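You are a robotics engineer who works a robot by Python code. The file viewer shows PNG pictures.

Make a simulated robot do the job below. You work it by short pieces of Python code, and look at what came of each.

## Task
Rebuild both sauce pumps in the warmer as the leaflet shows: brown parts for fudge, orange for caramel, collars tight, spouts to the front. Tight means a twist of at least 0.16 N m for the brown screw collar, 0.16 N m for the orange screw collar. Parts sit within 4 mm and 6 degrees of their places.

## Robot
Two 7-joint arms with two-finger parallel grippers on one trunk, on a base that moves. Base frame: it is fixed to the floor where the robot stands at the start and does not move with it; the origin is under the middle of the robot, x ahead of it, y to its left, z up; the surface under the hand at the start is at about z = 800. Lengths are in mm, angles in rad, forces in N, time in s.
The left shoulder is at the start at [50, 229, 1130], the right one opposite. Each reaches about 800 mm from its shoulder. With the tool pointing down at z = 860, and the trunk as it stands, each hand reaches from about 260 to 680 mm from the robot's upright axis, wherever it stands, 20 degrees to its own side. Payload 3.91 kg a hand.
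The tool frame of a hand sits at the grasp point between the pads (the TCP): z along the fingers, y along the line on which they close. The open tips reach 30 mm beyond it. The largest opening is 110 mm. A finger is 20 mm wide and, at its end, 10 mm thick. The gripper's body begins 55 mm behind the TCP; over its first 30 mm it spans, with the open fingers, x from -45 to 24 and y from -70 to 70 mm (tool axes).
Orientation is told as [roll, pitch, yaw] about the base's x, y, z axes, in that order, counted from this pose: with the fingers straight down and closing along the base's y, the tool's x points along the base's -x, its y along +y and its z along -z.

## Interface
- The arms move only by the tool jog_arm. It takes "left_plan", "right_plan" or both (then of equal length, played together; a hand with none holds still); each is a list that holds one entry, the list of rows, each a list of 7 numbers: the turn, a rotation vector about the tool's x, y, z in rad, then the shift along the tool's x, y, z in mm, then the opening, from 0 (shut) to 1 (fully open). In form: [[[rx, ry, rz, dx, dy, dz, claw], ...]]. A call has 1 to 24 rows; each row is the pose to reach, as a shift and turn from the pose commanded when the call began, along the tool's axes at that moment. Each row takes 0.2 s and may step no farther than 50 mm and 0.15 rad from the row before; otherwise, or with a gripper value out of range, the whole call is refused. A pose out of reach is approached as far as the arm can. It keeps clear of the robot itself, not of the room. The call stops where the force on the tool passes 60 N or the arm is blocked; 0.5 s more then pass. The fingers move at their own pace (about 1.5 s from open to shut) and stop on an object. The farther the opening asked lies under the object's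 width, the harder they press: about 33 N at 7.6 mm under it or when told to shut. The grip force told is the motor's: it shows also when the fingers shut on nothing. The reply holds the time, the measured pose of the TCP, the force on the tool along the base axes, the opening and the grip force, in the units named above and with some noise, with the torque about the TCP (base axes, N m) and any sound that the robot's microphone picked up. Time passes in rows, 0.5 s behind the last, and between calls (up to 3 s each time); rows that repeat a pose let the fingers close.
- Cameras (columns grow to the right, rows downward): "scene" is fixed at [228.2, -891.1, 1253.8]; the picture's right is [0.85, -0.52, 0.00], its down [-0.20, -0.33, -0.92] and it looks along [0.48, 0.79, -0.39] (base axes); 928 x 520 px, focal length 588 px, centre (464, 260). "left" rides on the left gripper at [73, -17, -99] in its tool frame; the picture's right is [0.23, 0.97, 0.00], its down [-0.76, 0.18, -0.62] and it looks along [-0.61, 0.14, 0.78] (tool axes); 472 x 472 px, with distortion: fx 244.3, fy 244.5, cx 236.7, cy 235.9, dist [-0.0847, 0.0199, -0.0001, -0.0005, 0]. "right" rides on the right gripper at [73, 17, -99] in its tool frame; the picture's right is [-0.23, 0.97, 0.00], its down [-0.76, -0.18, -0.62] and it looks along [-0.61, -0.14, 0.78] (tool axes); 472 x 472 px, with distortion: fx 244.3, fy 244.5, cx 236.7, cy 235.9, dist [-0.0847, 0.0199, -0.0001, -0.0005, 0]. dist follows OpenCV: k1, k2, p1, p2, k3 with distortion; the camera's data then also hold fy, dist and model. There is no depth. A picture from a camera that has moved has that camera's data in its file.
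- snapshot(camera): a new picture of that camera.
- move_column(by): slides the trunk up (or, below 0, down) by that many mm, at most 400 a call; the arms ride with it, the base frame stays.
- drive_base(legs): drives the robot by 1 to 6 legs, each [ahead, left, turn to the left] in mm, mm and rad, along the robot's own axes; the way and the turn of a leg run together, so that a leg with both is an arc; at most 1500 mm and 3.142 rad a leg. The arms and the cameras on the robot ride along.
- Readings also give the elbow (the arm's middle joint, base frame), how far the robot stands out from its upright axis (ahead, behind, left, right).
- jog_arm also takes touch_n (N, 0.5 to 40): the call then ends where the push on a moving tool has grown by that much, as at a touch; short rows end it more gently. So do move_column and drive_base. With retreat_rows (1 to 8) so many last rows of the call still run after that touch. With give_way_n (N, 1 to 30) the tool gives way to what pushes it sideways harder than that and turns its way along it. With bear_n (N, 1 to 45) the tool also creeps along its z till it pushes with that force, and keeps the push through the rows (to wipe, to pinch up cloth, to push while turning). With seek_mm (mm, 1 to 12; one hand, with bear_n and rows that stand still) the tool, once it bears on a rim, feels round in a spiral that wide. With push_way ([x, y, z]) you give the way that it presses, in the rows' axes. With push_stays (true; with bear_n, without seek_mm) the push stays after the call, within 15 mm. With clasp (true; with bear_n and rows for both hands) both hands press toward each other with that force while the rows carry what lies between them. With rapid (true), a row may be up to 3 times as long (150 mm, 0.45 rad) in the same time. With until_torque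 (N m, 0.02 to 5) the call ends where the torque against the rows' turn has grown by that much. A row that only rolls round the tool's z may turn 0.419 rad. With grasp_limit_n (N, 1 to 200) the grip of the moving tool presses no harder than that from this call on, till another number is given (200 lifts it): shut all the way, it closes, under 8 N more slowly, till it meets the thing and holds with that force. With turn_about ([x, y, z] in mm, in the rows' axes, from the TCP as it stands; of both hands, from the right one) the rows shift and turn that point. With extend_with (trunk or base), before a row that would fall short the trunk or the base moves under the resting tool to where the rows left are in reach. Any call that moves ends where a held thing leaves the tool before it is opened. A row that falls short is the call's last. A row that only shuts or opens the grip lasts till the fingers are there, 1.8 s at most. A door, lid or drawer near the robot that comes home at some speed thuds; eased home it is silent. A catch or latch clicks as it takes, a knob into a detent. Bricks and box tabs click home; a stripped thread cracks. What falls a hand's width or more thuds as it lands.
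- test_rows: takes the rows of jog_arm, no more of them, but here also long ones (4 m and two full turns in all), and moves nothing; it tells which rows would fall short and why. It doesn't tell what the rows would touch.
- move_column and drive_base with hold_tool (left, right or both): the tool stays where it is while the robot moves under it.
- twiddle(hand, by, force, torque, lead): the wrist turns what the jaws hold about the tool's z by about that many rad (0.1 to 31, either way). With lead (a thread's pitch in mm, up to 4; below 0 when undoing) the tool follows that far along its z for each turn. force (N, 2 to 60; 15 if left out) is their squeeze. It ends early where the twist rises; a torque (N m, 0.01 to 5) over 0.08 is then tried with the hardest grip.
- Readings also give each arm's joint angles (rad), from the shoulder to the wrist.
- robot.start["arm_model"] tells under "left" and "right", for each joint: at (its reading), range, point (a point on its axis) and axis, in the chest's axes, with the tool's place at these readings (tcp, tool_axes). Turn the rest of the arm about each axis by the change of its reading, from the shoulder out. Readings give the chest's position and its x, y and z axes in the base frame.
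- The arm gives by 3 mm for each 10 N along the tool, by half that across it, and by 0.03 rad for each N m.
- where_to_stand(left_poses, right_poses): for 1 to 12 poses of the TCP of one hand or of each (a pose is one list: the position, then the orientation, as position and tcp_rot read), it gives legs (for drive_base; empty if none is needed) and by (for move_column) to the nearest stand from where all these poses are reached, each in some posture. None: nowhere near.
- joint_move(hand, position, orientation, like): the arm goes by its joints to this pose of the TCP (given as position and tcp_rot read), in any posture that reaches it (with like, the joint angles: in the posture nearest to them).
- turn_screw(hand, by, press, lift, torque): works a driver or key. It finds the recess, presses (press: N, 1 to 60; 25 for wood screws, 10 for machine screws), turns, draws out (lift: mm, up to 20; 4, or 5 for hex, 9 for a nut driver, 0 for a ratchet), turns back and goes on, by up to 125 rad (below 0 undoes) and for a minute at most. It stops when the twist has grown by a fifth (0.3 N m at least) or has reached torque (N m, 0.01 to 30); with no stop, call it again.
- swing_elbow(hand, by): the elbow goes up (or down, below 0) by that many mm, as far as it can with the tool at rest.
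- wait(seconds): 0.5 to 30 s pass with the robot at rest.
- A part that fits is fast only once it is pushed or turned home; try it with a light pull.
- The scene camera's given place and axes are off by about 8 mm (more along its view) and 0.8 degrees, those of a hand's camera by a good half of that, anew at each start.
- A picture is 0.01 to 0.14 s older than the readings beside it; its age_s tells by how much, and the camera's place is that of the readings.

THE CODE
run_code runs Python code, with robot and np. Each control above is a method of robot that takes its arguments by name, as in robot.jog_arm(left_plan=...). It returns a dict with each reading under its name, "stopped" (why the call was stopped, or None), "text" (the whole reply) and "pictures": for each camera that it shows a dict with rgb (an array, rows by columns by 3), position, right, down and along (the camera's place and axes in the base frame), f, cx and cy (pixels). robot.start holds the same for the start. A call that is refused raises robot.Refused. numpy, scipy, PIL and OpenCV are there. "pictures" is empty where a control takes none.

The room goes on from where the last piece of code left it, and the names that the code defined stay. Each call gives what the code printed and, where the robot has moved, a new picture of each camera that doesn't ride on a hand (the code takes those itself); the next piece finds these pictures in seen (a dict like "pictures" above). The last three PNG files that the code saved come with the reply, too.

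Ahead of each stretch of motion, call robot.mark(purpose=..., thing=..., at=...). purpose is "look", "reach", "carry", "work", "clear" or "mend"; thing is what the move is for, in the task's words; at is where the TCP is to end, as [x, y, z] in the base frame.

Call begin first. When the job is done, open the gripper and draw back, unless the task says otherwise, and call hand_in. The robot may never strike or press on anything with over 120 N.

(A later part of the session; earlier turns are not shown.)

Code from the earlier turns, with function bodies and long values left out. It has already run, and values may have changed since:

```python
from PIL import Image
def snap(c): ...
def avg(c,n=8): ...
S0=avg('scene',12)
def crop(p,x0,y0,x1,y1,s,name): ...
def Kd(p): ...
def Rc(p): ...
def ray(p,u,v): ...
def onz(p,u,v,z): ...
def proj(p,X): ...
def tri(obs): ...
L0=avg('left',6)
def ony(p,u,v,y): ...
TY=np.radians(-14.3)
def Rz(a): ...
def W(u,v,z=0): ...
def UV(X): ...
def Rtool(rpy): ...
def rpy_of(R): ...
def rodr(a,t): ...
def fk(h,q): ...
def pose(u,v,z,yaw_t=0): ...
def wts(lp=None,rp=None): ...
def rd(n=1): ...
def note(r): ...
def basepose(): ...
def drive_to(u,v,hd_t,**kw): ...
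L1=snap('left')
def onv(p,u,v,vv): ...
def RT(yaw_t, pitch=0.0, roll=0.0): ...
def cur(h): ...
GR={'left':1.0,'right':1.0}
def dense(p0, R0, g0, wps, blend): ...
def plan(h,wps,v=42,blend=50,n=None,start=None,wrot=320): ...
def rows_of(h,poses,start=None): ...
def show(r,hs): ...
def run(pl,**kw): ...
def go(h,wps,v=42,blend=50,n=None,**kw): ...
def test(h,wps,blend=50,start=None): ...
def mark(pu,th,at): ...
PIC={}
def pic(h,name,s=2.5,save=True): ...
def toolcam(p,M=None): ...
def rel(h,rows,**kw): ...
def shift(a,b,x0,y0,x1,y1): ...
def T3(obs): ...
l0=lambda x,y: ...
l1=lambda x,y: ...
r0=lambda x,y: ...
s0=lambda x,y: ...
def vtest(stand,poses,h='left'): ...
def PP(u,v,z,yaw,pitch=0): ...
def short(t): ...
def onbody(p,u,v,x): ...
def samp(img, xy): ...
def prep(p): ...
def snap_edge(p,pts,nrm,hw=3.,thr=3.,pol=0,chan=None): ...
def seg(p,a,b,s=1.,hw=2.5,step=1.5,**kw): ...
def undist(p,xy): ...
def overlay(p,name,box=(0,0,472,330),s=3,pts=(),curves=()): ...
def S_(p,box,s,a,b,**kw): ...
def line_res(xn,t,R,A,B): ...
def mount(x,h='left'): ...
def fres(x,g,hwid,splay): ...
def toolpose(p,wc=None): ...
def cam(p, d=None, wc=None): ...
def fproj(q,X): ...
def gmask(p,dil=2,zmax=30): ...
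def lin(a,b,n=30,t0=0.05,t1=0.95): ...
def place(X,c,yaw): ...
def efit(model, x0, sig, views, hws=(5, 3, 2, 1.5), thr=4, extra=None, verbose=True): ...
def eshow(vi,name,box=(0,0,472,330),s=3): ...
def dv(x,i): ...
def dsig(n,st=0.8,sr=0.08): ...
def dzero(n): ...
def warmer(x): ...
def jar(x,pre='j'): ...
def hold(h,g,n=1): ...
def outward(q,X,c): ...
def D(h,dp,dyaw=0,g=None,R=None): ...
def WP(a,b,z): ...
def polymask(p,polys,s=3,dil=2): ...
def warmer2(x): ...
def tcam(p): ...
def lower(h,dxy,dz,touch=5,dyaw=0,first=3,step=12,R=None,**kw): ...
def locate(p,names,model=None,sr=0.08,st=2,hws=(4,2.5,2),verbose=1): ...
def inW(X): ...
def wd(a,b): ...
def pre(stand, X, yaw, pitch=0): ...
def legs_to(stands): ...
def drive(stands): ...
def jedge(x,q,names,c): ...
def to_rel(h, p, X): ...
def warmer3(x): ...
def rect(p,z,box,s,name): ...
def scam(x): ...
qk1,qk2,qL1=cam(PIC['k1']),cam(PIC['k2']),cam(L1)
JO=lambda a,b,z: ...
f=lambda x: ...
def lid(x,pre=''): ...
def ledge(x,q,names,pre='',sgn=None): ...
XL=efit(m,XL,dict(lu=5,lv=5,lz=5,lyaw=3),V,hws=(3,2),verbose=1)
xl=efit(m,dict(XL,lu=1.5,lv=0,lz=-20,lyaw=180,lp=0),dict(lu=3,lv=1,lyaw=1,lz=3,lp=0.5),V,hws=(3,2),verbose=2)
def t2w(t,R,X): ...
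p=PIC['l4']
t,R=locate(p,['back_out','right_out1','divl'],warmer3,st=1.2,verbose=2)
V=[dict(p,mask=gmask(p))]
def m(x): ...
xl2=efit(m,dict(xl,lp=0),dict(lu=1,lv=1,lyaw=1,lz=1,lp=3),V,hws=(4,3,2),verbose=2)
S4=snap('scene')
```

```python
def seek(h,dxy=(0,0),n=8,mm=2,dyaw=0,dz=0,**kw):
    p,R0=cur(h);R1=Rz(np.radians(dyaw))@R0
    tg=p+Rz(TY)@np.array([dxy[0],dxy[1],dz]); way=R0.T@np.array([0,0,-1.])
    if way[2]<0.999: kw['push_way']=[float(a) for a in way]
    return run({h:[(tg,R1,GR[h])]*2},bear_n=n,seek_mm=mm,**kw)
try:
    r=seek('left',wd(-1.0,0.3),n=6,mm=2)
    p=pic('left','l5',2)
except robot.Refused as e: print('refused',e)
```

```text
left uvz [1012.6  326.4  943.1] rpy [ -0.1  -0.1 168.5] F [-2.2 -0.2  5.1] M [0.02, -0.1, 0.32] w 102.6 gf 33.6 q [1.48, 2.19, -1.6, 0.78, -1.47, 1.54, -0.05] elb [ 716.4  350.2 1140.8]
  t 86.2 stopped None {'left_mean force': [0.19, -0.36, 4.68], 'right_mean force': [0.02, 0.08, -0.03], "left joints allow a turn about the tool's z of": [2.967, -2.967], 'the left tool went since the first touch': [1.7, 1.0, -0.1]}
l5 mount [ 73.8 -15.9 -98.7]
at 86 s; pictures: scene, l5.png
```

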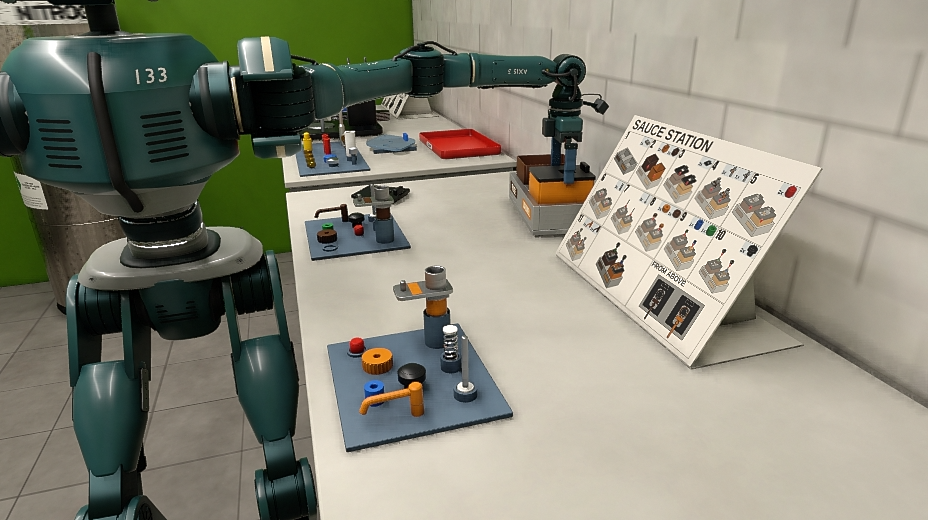

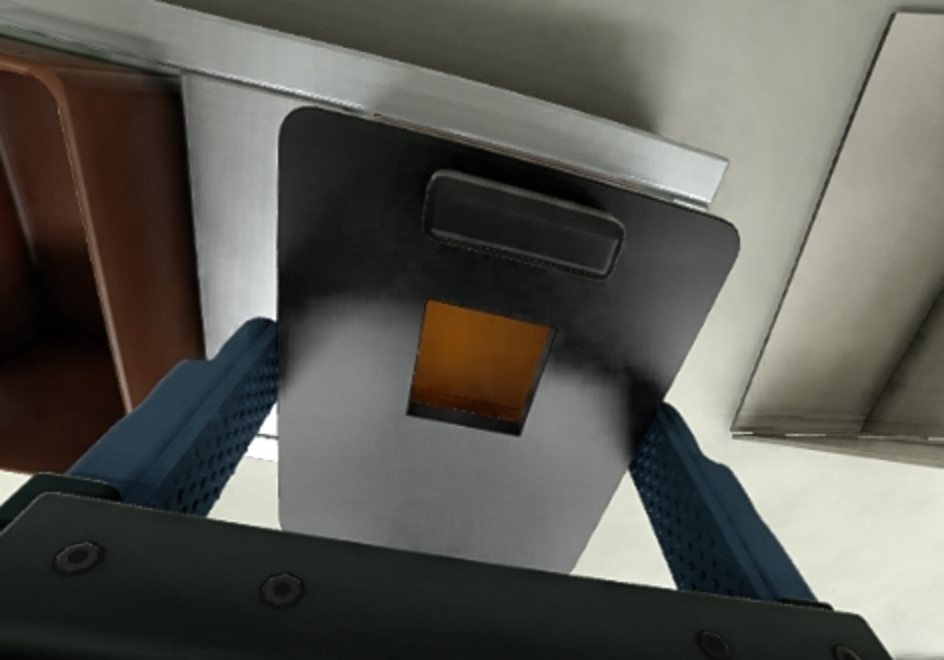

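```python
print(t2w(*locate(dict(PIC['l5'],mask=PIC['l3']['mask']),['back_out','right_out1','divl'],warmer3,st=1.2,verbose=0),(1,0,-19.8)))
def ok(t): return 'ok' if t.startswith('every') else short(t)[:100]
for sv in (620,680,740,800):
  for tl in (0,15,25):
    st=(226,sv,-90,1130)
    a=vtest(st,[PP(850,sv-60,1000,160,-tl),PP(760,670,980,145,-tl),PP(668,673,900,142.5,-tl),PP(668,673,833,142.5,-tl),PP(700,660,980,142.5,-tl)])
    b=vtest(st,[PP(850,sv-60,1000,160,-tl),PP(1039,471,990,168.8,-tl),PP(1039,471,942,168.8,-tl)])
    c=vtest(st,[PP(850,sv-60,1000,160,-tl),PP(700,380,1030,180,-tl),PP(605,346,1020,180,-tl),PP(605,346,930,180,-tl)])
    d=vtest(st,[PP(850,sv-60,1000,160,-tl),PP(1051,469,1060,168.8,-tl),PP(1051,469,950,168.8,-tl)])
    print(sv,tl,'| lid',ok(a),'| place',ok(b),'| body',ok(c),'| place',ok(d))
```

```text
[  0.1 -73.3 924.3]
620 0 | lid ok | place ok | body ok | place : row 2 (row 2: the arm is stretched; short by 17.0 mm and 0.017 rad; another posture of the arm rea
620 15 | lid : row 2, 3, 4, 5 (row 2: joint 2, 6 at its end ); short by 126.0 mm and 0.227 rad; another posture o | place ok | body ok | place ok
620 25 | lid : row 1, 2, 3, 4, 5 (row 1: joint 2, 6 at its end ); short by 11.0 mm and 0.035 rad; another posture | place : row 1 (row 1: joint 2, 6 at its end ); short by 11.0 mm and 0.035 rad; another posture of the arm  | body : row 1 (row 1: joint 2, 6 at its end ); short by 11.0 mm and 0.035 rad; another posture of the arm  | place : row 1 (row 1: joint 2, 6 at its end ); short by 11.0 mm and 0.035 rad; another posture of the arm 
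680 0 | lid : row 2, 3, 4, 5 (row 2: joint 2, 6 at its end ); short by 52.0 mm and 0.122 rad; another posture of | place ok | body ok | place : row 2, 3 (row 2: joint 5 at its end ); short by 19.0 mm and 0.017 rad; no clear posture reaches th
680 15 | lid : row 2, 3, 4, 5 (row 2: joint 2, 6 at its end ); short by 87.0 mm and 0.209 rad; the last pose is i | place ok | body ok | place ok
680 25 | lid : row 1, 2, 3, 4, 5 (row 1: joint 2, 6 at its end ); short by 11.0 mm and 0.035 rad; the last pose i | place : row 1 (row 1: joint 2, 6 at its end ); short by 11.0 mm and 0.035 rad; another posture of the arm  | body : row 1, 3 (row 1: joint 2, 6 at its end ); short by 11.0 mm and 0.035 rad; another posture of the a | place : row 1 (row 1: joint 2, 6 at its end ); short by 11.0 mm and 0.035 rad; another posture of the arm 
740 0 | lid : row 3, 4, 5 (row 3: joint 2, 6 at its end ); short by 112.0 mm and 0.052 rad; another posture of t | place : row 2, 3 (row 2: the arm is stretched; short by 15.0 mm and 0.017 rad; no clear posture reaches th | body ok | place : row 2, 3 (row 2: the arm is stretched; short by 38.0 mm and 0.017 rad; no clear posture reaches th
740 15 | lid : row 2, 3, 4, 5 (row 2: joint 2, 6 at its end ); short by 63.0 mm and 0.192 rad; the last pose is i | place ok | body ok | place ok
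740 25 | lid : row 1, 2, 3, 4, 5 (row 1: joint 2, 6 at its end ); short by 11.0 mm and 0.035 rad; the last pose i | place : row 1 (row 1: joint 2, 6 at its end ); short by 11.0 mm and 0.035 rad; another posture of the arm  | body : row 1 (row 1: joint 2, 6 at its end ); short by 11.0 mm and 0.035 rad; another posture of the arm  | place : row 1 (row 1: joint 2, 6 at its end ); short by 11.0 mm and 0.035 rad; another posture of the arm 
800 0 | lid ok | place : row 2, 3 (row 2: the arm is stretched; short by 44.0 mm and 0.017 rad; no clear posture reaches th | body ok | place : row 2, 3 (row 2: the arm is stretched; short by 66.0 mm and 0.017 rad; no clear posture reaches th
800 15 | lid : row 3, 4, 5 (row 3: joint 2, 4 at its end ); short by 62.0 mm and 0.017 rad; the last pose is in r | place ok | body ok | place : row 2, 3 (row 2: the arm is stretched; short by 11.0 mm and 0.0 rad; another posture of the arm re
800 25 | lid : row 1, 2, 3, 4, 5 (row 1: joint 2, 6 at its end ); short by 11.0 mm and 0.035 rad; the last pose i | place : row 1 (row 1: joint 2, 6 at its end ); short by 11.0 mm and 0.035 rad; another posture of the arm  | body : row 1 (row 1: joint 2, 6 at its end ); short by 11.0 mm and 0.035 rad; another posture of the arm  | place : row 1 (row 1: joint 2, 6 at its end ); short by 11.0 mm and 0.035 rad; another posture of the arm
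at 86 s; pictures: scene
```

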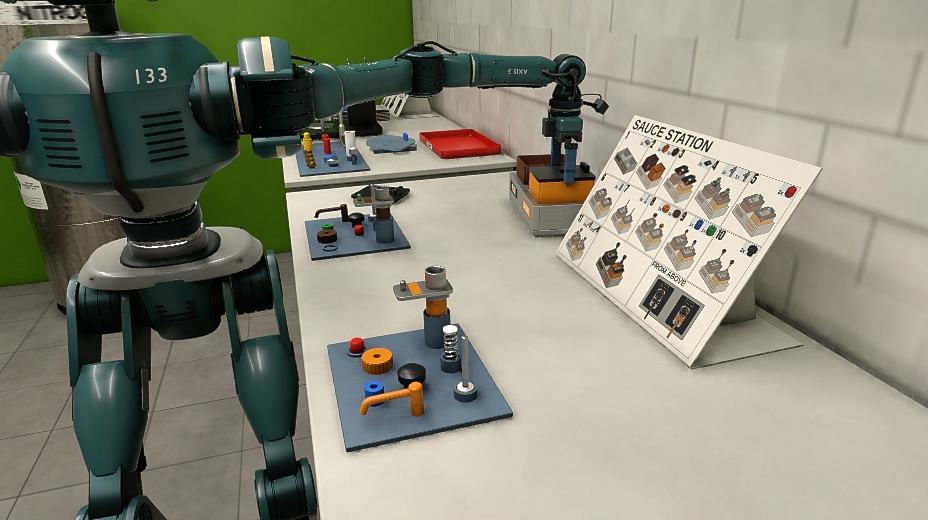

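```python
SB=(226,620,-90)
mark('clear','lid for the caramel pump',W(1012,326,990))
r=rel('left',[[0,0,0,0,0,0,1.0]])
pp,RR=pre(SB,(790,655,985),148); print(UV(pp))
mark('reach','lid for the fudge pump',W(668,673,834))
wps=[D('left',(-3,0,50)),(pp,RR,1.0)]
r=go('left',wps,blend=22)
r=drive([SB])
p=pic('left','m1',3)
test('left',[(W(668,673,900),RT(142.5),1),(W(668,673,834),RT(142.5),1)])
```

```text
left uvz [1013.9  326.   943.1] rpy [ -0.1  -0.1 168.5] F [ 0.2  0.1 -0.4] M [0.03, -0.01, 0.0] w 110.0 gf 0.1 q [1.48, 2.2, -1.6, 0.78, -1.46, 1.54, -0.05] elb [ 712.9  348.2 1140.4]
  t 87.4 stopped None {'left_mean force': [0.11, -0.04, 0.86], 'right_mean force': [0.04, -0.04, -0.08], "left joints allow a turn about the tool's z of": [2.967, -2.967]}
[786.2 271.7 985. ]
left uvz [787.  270.  984.3] rpy [  0.2   0.2 148.5] F [0.4 0.2 0.4] M [0.05, 0.02, 0.01] w 110.0 gf 0.1 q [-0.46, 2.56, -1.91, 2.06, 0.85, 0.9, -1.52] elb [ 637.2   76.7 1351.8]
  t 92.3 stopped None {"left joints allow a turn about the tool's z of": [1.396, -4.712]}
legs [[-385.91, 4.6, -0.01]] stand [ 227.1  621.7 1127.4] -90.2
left uvz [793.7 654.9 984.3] rpy [  0.2  -0.1 148.1] F [ 0.1 -0.3  0.3] M [0.01, 0.02, 0.03] w 110.0 gf 0.0 q [-0.46, 2.56, -1.91, 2.05, 0.85, 0.9, -1.52] elb [ 641.7  470.1 1353.6]
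  t 94.9 stopped None {}
m1 mount [ 73.  -15.4 -98.4]
8 every row is in reach
at 95 s; pictures: scene, m1.png
```

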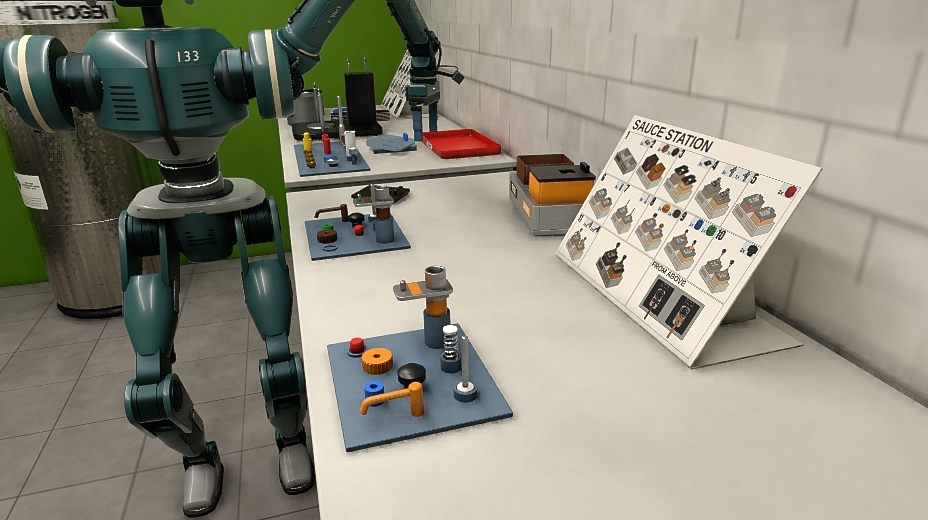

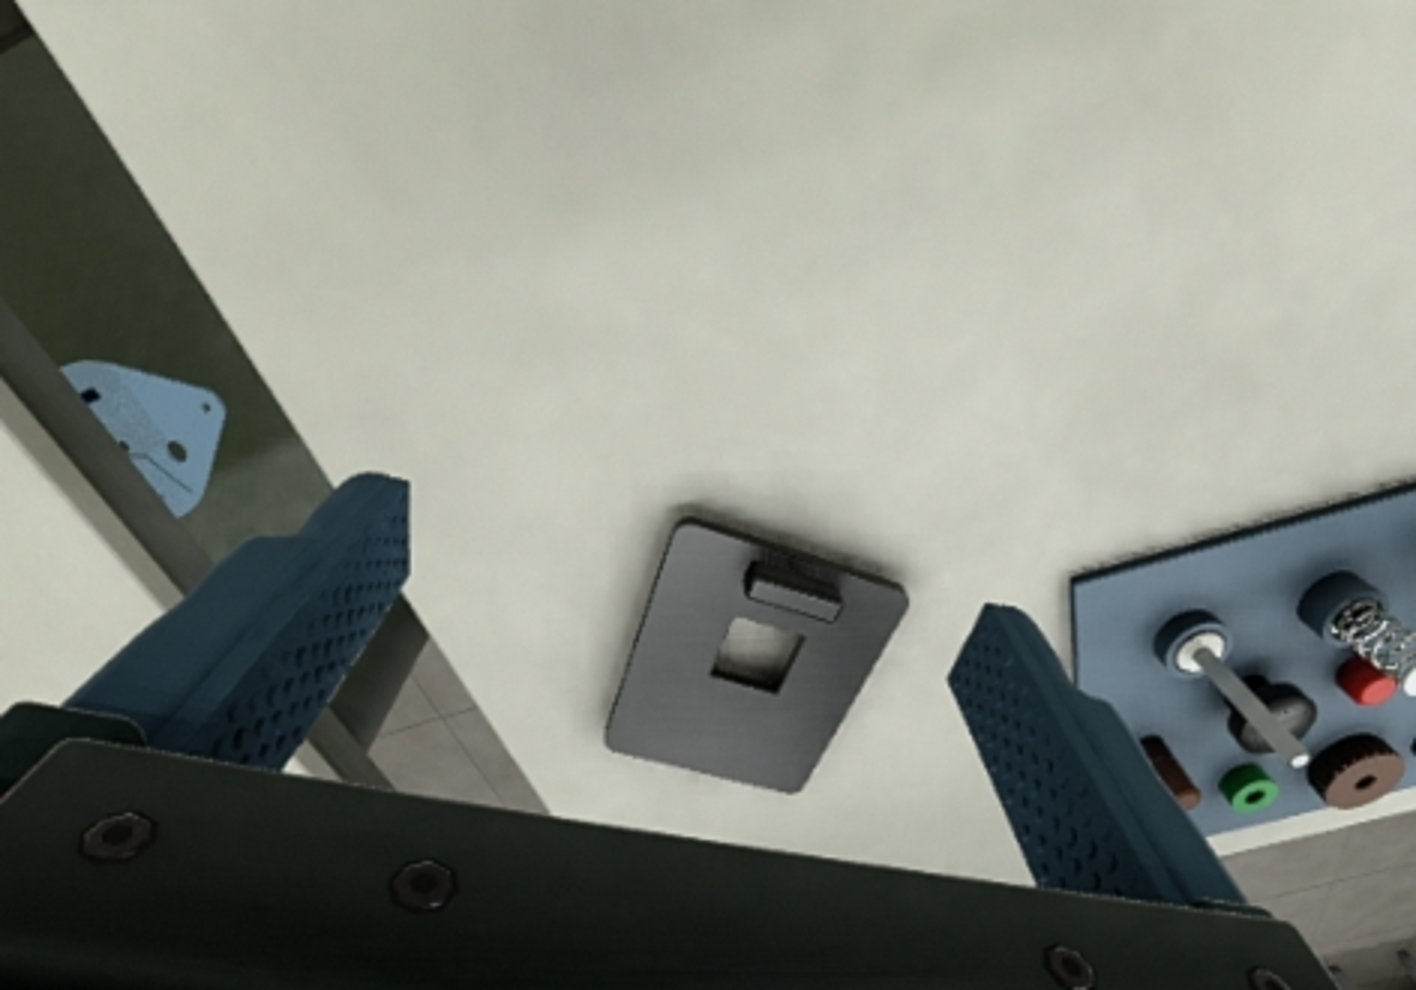

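```python
p=PIC['m1'];q=cam(p)
cs=np.array([onz(q,u/3,v/3,814.3) for u,v in [(680,521),(912,597),(800,798),(603,747)]]);print(cs)
c=cs.mean(0);d=cs[0]+cs[1]-cs[2]-cs[3];yaw=np.degrees(np.arctan2(d[1],d[0]))
def fitlid(p,x0,names=('-x','+y','-y','h-x','h+x'),hws=(4,3,2)):
    def m(x):
        q=cam(p); return [(q,ledge(x,q,names))]
    return efit(m,x0,dict(lu=5,lv=5,lz=2,lyaw=3),[p],hws=hws,verbose=1)
XL2=fitlid(p,dict(XL,lu=c[0],lv=c[1],lyaw=yaw))
def lidgrasp(x,dz): return place([[1.0,0,dz]],(x['lu'],x['lv'],x['lz']),x['lyaw'])[0]
RR=RT(XL2['lyaw']+180);tg=to_rel('left',p,lidgrasp(XL2,50))
mark('reach','lid for the fudge pump',W(*lidgrasp(XL2,19.5)))
wps=[(tg+[0,0,30],RR,1),(tg,RR,1)];test('left',wps)
r=go('left',wps,v=36,blend=25)
p=pic('left','m2',3,False)
XL3=fitlid(p,XL2,('+x','-x','+y','-y','h-x','h+x'));eshow(0,'a.png');print(toolpose(p)[0])
```

```text
[[750.9 677.9 814.3]
 [688.  597.9 814.3]
 [589.3 671.9 814.3]
 [654.6 753.  814.3]]
lu=672.68(0.34)  lv=675.62(0.15)  lz=815.76(0.42)  lyaw=-37.79(0.17)
n 121 med|r| 0.14
7 every row is in reach
left uvz [672.2 676.6 866.4] rpy [  0.1   0.3 142.4] F [-0.2 -0.1 -0.3] M [0.03, 0.01, 0.01] w 110.0 gf 0.0 q [-0.08, 2.36, -2.02, 2.43, 1.54, 0.39, -2.53] elb [ 688.7  564.5 1335.4]
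  t 96.7 stopped None {"left joints allow a turn about the tool's z of": [2.967, -5.411]}
m2 mount [ 74.3 -18.4 -98.7]
lu=670.44(0.05)  lv=675.17(0.05)  lz=814.69(0.09)  lyaw=-37.89(0.07)
n 151 med|r| 0.17
[673.1 676.8 866.3]
at 97 s; pictures: scene, a.png
```

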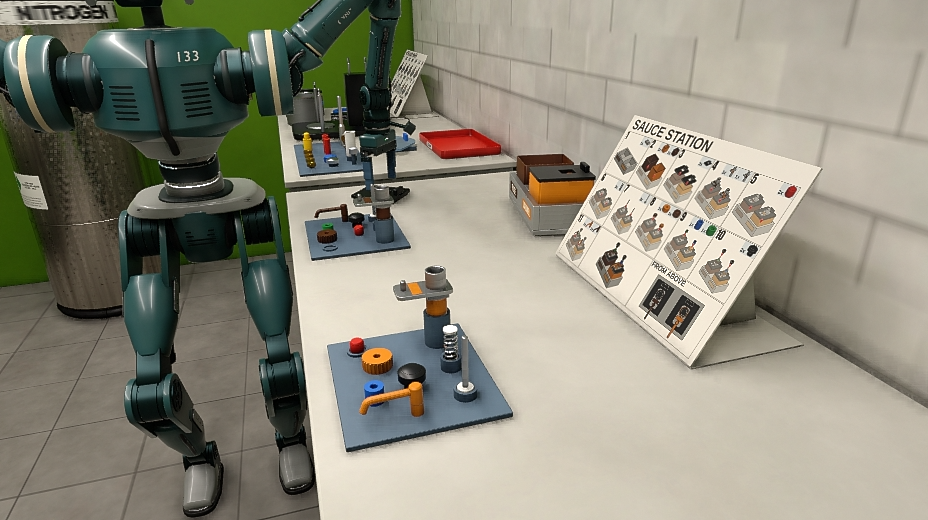

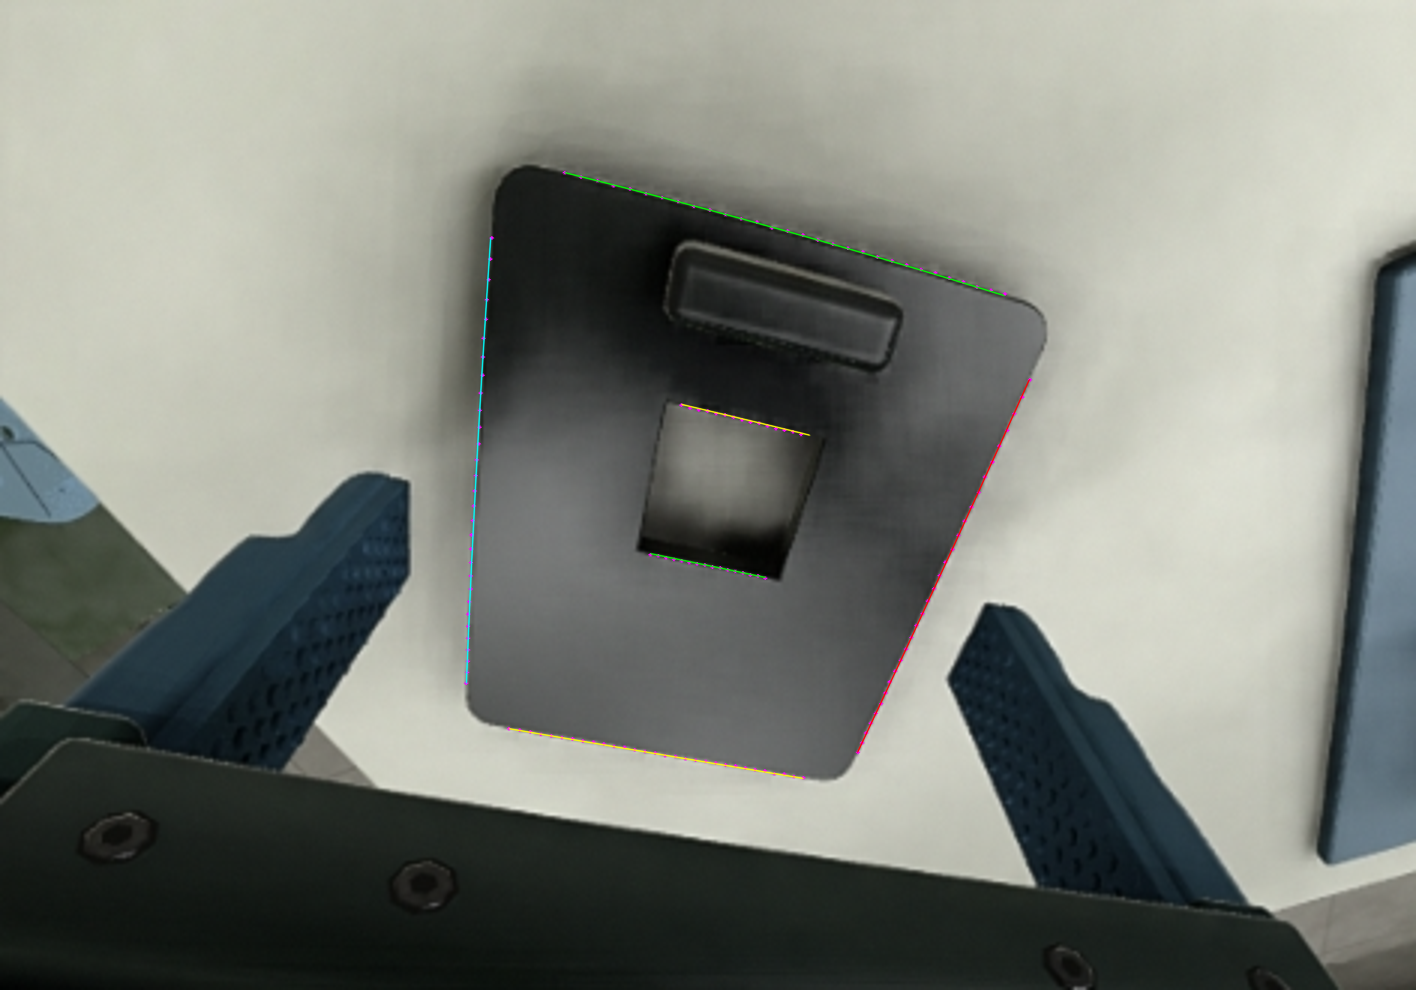

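```python
RR=RT(XL3['lyaw']+180);tg=to_rel('left',p,lidgrasp(XL3,19.5))
ps=plan('left',[(tg+[0,0,25],RR,1.0),(tg,RR,1.0)],v=13,blend=4)
r=run({'left':ps+[(tg,RR,0.8)]})
cT=WP(0.7,75,0)
wps=[D('left',(8,0,60)),(W(860,560,985),RT(160),None),(W(cT[0],cT[1],980),RT(168.8),None),(W(cT[0],cT[1],958),RT(168.8),None)]
t=test('left',wps,blend=(35,80,15))
if t['text'].startswith('every') and 101<r['left_gripper_width']<105:
    mark('carry','lid for the fudge pump',W(cT[0],cT[1],943))
    r=go('left',wps,v=42,blend=(35,80,15))
p=pic('left','m3',3)
```

```text
left uvz [670.1 673.7 832.7] rpy [  0.1  -0.2 142. ] F [0.9 0.4 0.8] M [0.04, 0.0, -0.02] w 102.6 gf 32.7 q [-0.06, 2.23, -1.98, 2.4, 1.83, 0.4, -2.78] elb [ 713.4  565.2 1303.9]
  t 98.5 stopped None {"left joints allow a turn about the tool's z of": [0.349, -6.283]}
14 every row is in reach
left uvz [1040.7  472.7  960.5] rpy [  0.   -0.1 168.8] F [ 0.  -0.8 -0.8] M [-0.04, -0.01, -0.01] w 102.6 gf 32.7 q [-0.9, 2.01, -1.32, 0.6, 0.69, 1.37, -0.22] elb [ 742.4  477.6 1193.7]
  t 101.7 stopped None {"left joints allow a turn about the tool's z of": [2.967, -3.316]}
m3 mount [ 74.4 -16.1 -97.7]
at 102 s; pictures: scene, m3.png
```

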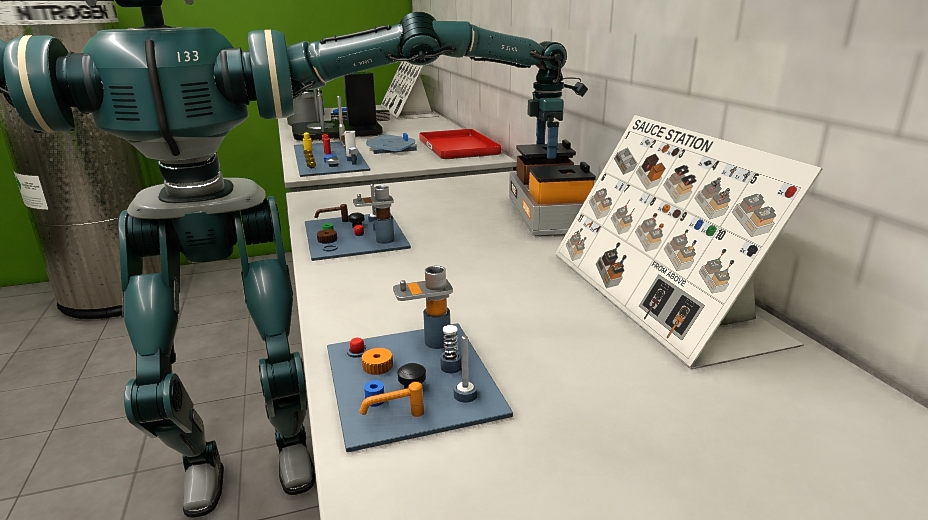

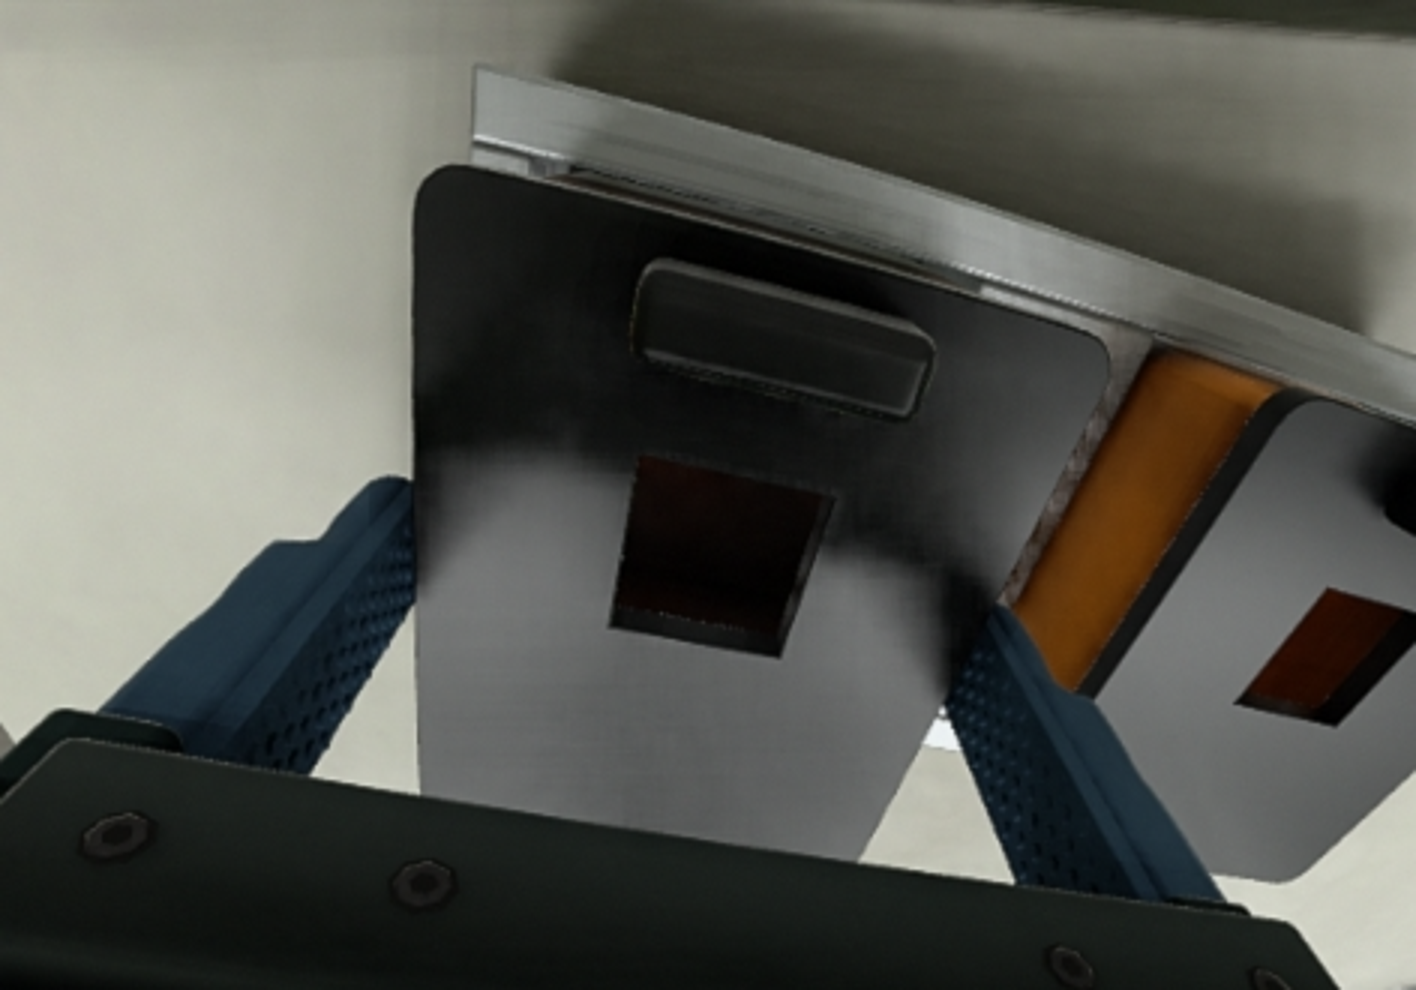

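```python
p=PIC['m3'];p['mask']=polymask(p,[[(412,195),(445,163),(1112,345),(858,862),(420,795)]],dil=1)
t,R=locate(p,['back_out','left_out1','divr'],warmer3,st=1.2,verbose=2);eshow(0,'b.png')
V=[dict(p,mask=gmask(p))]
def m(x):
    q=tcam(p); E=ledge(x,q,['+x','+y','-y','h-x','h+x']); return [(q,E)]
xl=efit(m,dict(XL,lu=1.5,lv=0,lz=-19,lyaw=180,lp=0),dict(lu=3,lv=1,lyaw=1,lz=3,lp=0.5),V,hws=(3,2),verbose=2)
print(inW(t),'lid centre',t2w(t,R,(xl['lu'],xl['lv'],xl['lz'])),np.degrees(rpy_of(R)))
Image.fromarray(np.vstack([rect(PIC[n],z,(48,80,-70,70),10,'') for n,z in (('l3',90.5),('m3',t[2]-868.6))])).save('a.png')
```

```text
d0x=-2.00(0.14)  d0y=1.04(0.19)  d0z=1.73(0.20)  d0a=0.00(0.08)  d0b=0.02(0.08)  d0c=0.00(0.03)
0back_out:n56,+0.01,0.11  0left_out1:n10,+0.05,0.08  0divr:n19,-0.01,0.21
lu=1.34(0.04)  lv=0.08(0.06)  lz=-18.85(0.10)  lyaw=180.18(0.06)  lp=-0.26(0.18)
0+x:n30,-0.04,0.24  0+y:n21,-0.02,0.23  0-y:n16,+0.17,0.34  0h-x:n16,+0.14,0.12  0h+x:n16,+0.02,0.15
[ -0.7  76.6 961.6] lid centre [ -2.1  76.5 942.7] [ -0.   -0.1 168.8]
at 102 s; pictures: b.png, a.png
```

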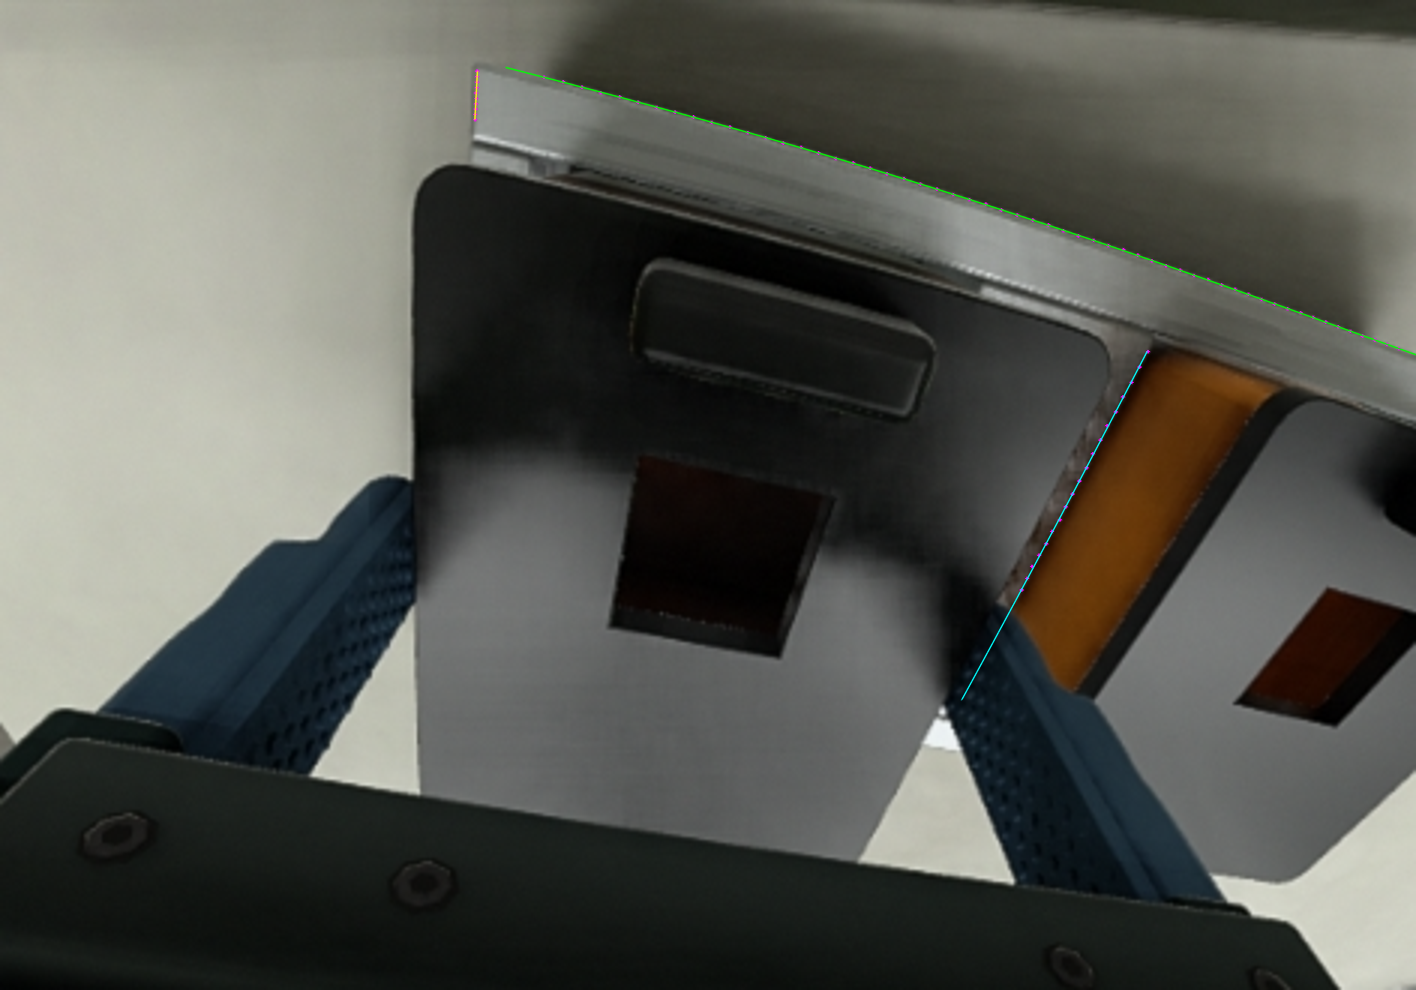

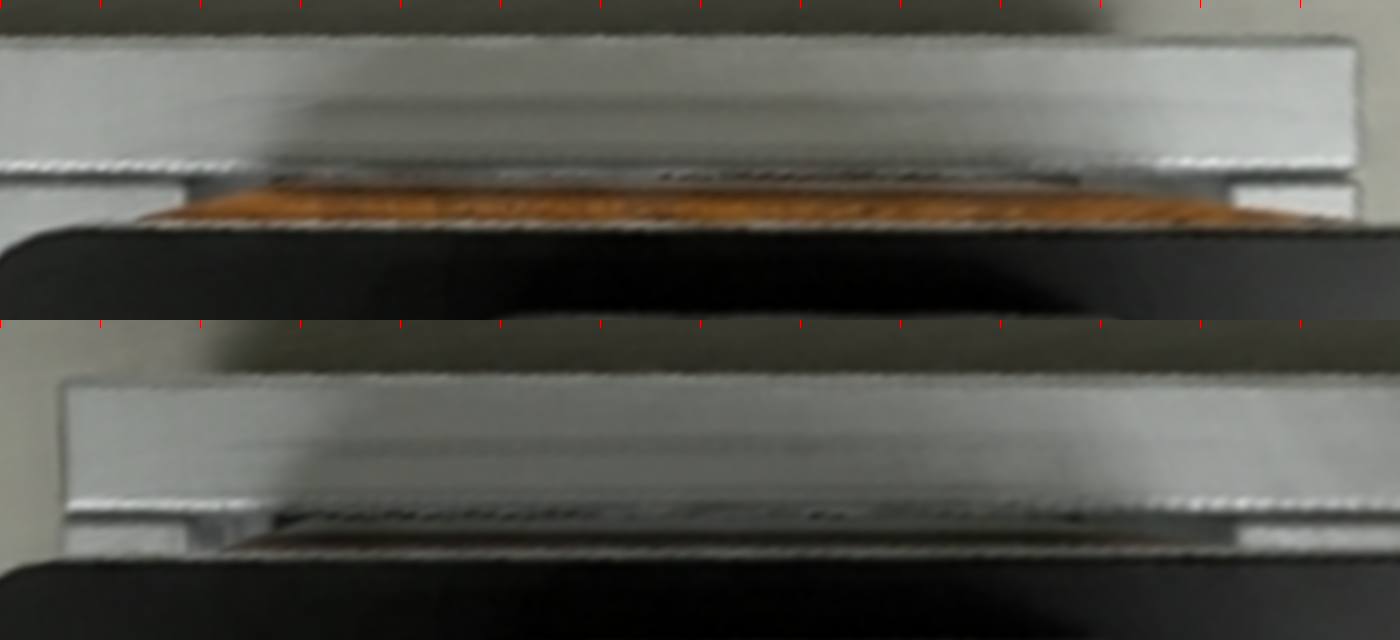

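```python
r=lower('left',wd(-0.1,-1.5),24,touch=5,first=4,step=10)
p=pic('left','m4',2)
p['mask']=PIC['m3']['mask'];t,R=locate(p,['back_out','left_out1','divr'],warmer3,st=1.2,verbose=0);print('lid centre',t2w(t,R,(xl['lu'],xl['lv'],xl['lz'])))
```

```text
left uvz [1038.7  470.2  943.2] rpy [  0.   -0.2 168.8] F [0.2 0.7 0.6] M [0.06, 0.1, -0.01] w 102.6 gf 33.1 q [-0.89, 2.0, -1.23, 0.63, 0.59, 1.31, -0.2] elb [ 746.5  479.8 1196.1]
  t 103.3 stopped stopped in row 3 (left hand): the force on the tool changed by as much as was asked; the commanded pose now lies on the row's line, as far along as the tool got {"left joints allow a turn about the tool's z of": [2.967, -3.142], 'stopped in row 3 (left hand)': "the force on the tool changed by as much as was asked; the commanded pose now lies on the row's line, as far along as the tool got"}
m4 mount [ 73.9 -17.8 -97.1]
lid centre [ -3.4  75.4 924.6]
at 103 s; pictures: scene, m4.png
```

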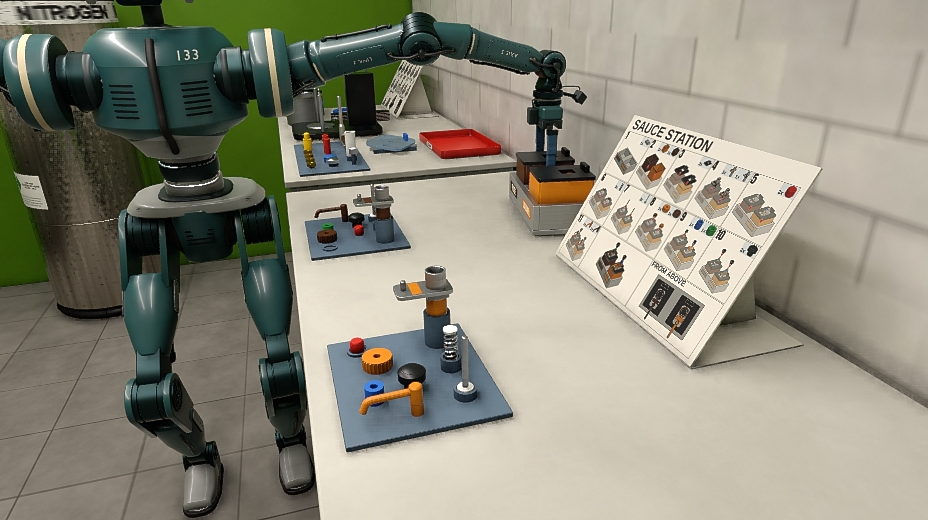

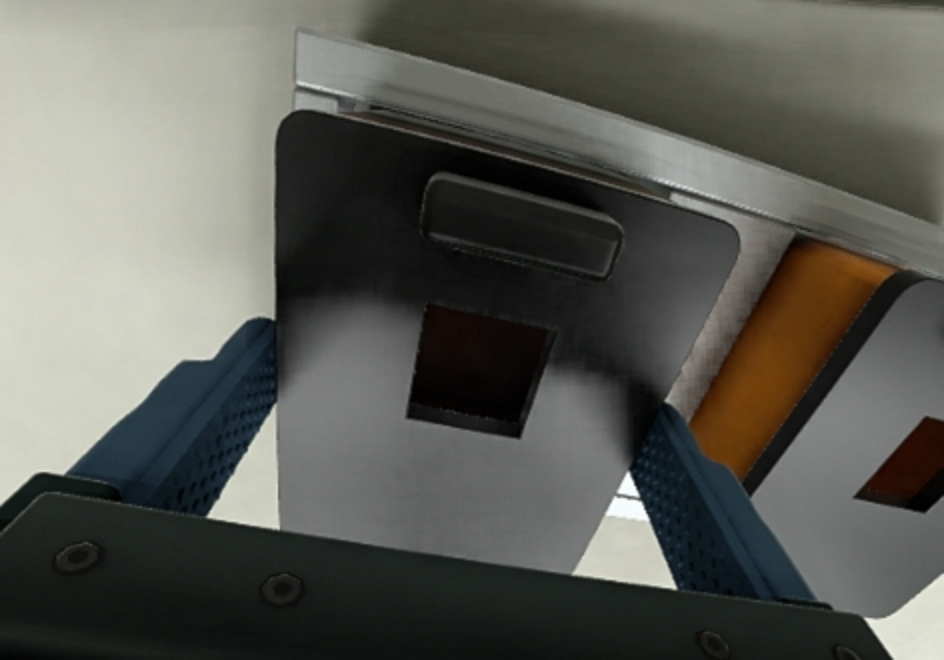

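```python
mark('clear','lid for the fudge pump',W(1040,470,990))
p0,R0_=cur('left');tg=p0+Rz(TY)@np.r_[wd(1.5,-0.2),0.3]
r=run({'left':[(tg,R0_,0.8),(tg,R0_,1.0)]})
mark('reach','brown pump body',W(601,346,943))
wps=[D('left',(-3,0,55),g=1.0),(W(800,390,1010),RT(175,-12),0.7),(W(612,346,1000),RT(180,-15),0.6)]
t=test('left',wps,blend=(25,80))
if t['text'].startswith('every'):
    r=go('left',wps,blend=(25,80))
    p=pic('left','b1',3)
```

```text
left uvz [1040.9  470.   943.3] rpy [  0.   -0.2 168.8] F [-0.2 -0.7  0. ] M [0.01, -0.01, 0.0] w 109.9 gf 0.1 q [-0.9, 1.99, -1.22, 0.6, 0.59, 1.32, -0.19] elb [ 746.9  480.4 1189.4]
  t 103.9 stopped None {"left joints allow a turn about the tool's z of": [2.967, -3.142]}
14 every row is in reach
left uvz [611.1 343.7 997.5] rpy [   0.1   15.4 -179.8] F [ 0.  -0.1 -0.6] M [-0.02, -0.0, 0.0] w 65.9 gf 0.1 q [0.08, 2.31, -0.2, 2.41, -1.32, 1.16, 2.27] elb [ 691.2  570.5 1338. ]
  t 107.5 stopped None {"left joints allow a turn about the tool's z of": [5.236, -0.698]}
b1 mount [ 73.5 -15.8 -98.8]
at 108 s; pictures: scene, b1.png
```

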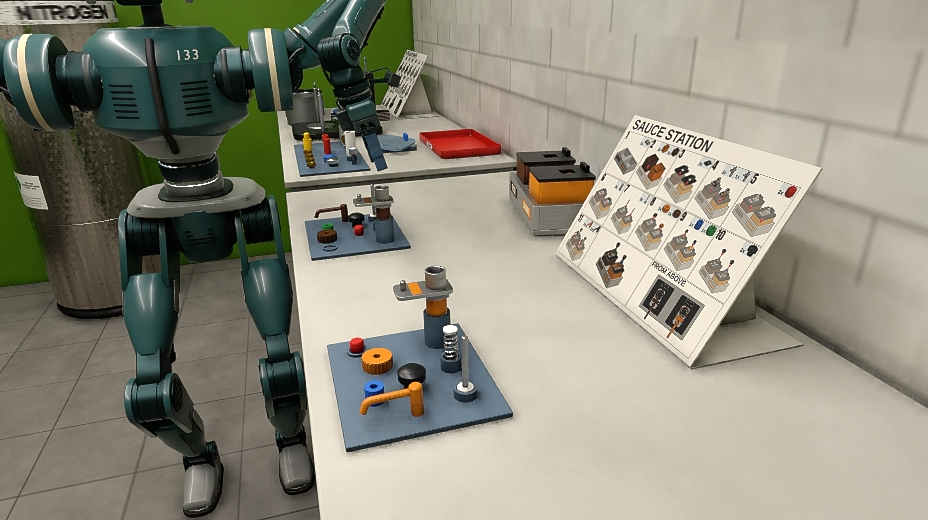

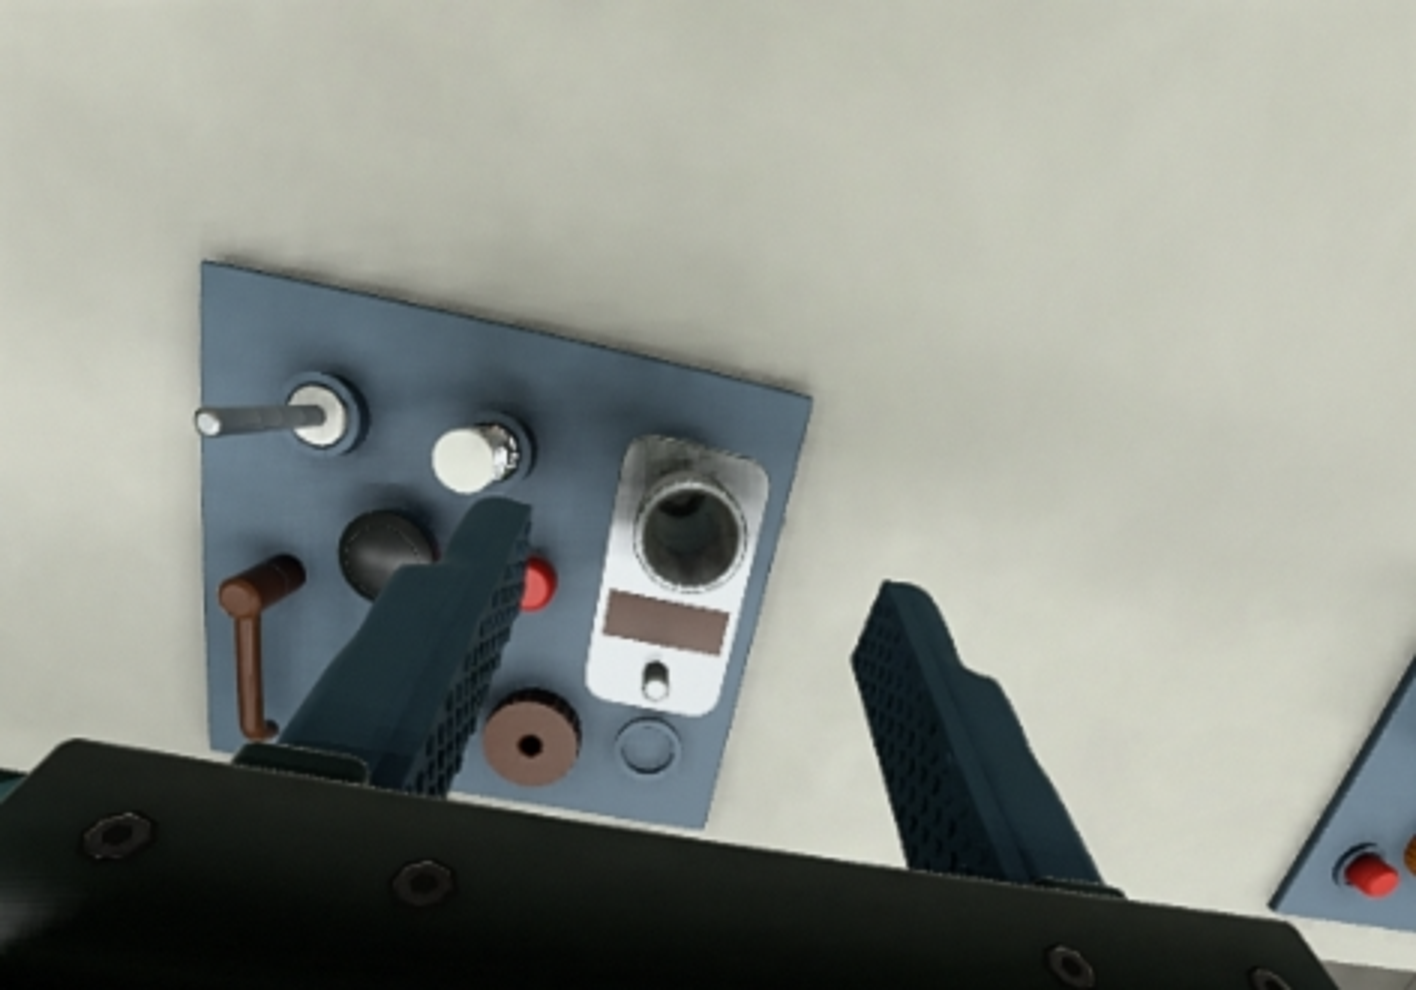

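```python
qb,qm=cam(PIC['b1']),cam(PIC['m1'])
b1=lambda x,y:(qb,x/3,y/3); m1=lambda x,y:(qm,x/3,y/3); l1=lambda x,y:(qL1,x/2.5,y/2.5); qL0=cam(L0); l0=lambda x,y:(qL0,180+x/7,180+y/7)
def T(n,*obs):
    X,e=tri(list(obs)); print(n,X,np.abs(e).max().round(1)); return X
T('neck',b1(690,536),l1(1061,345));T('pin',b1(655,688),l1(966,291));T('spring',b1(463,461),l1(1108,156));T('rod',b1(207,422),m1(1300,760))
T('piston',b1(317,415),m1(1199,654));T('collar',b1(530,745),l1(814,89),m1(1364,782),l0(673,428));T('spacer',m1(1254,797),l0(832,512));T('valve',l1(944,144),m1(1376,688),l0(570,614))
T('spout',b1(239,597),l0(906,730),m1(1188,797));T('knob',b1(382,557),l0(720,690));T('tray',b1(812,397),l1(938,386));T('label',b1(611,590),l1(999,250));T('label2',b1(719,656),l1(938,331))
crop(PIC['b1'],185,135,270,250,10,'a.png');crop(L1,350,80,450,165,10,'b.png');crop(S0,385,260,465,355,11,'c.png')
```

```text
neck [620.9 344.6 920.5] 1.2
pin [575.  343.9 911.4] 0.0
spring [621.  414.9 865.7] 0.7
rod [621.5 478.6 891.7] 0.4
piston [621.3 478.9 820.1] 0.1
collar [505.1 384.8 822.7] 1.4
spacer [511.8 440.9 820.1] 0.1
valve [574.1 394.6 823.6] 1.4
spout [555.7 492.8 844.7] 1.5
knob [576.7 447.2 830.1] 1.2
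tray [665.7 300.2 804.1] 0.9
label [593.6 363.1 883.9] 1.8
label2 [583.8 326.3 898.1] 0.6
at 108 s; pictures: a.png, b.png, c.png
```

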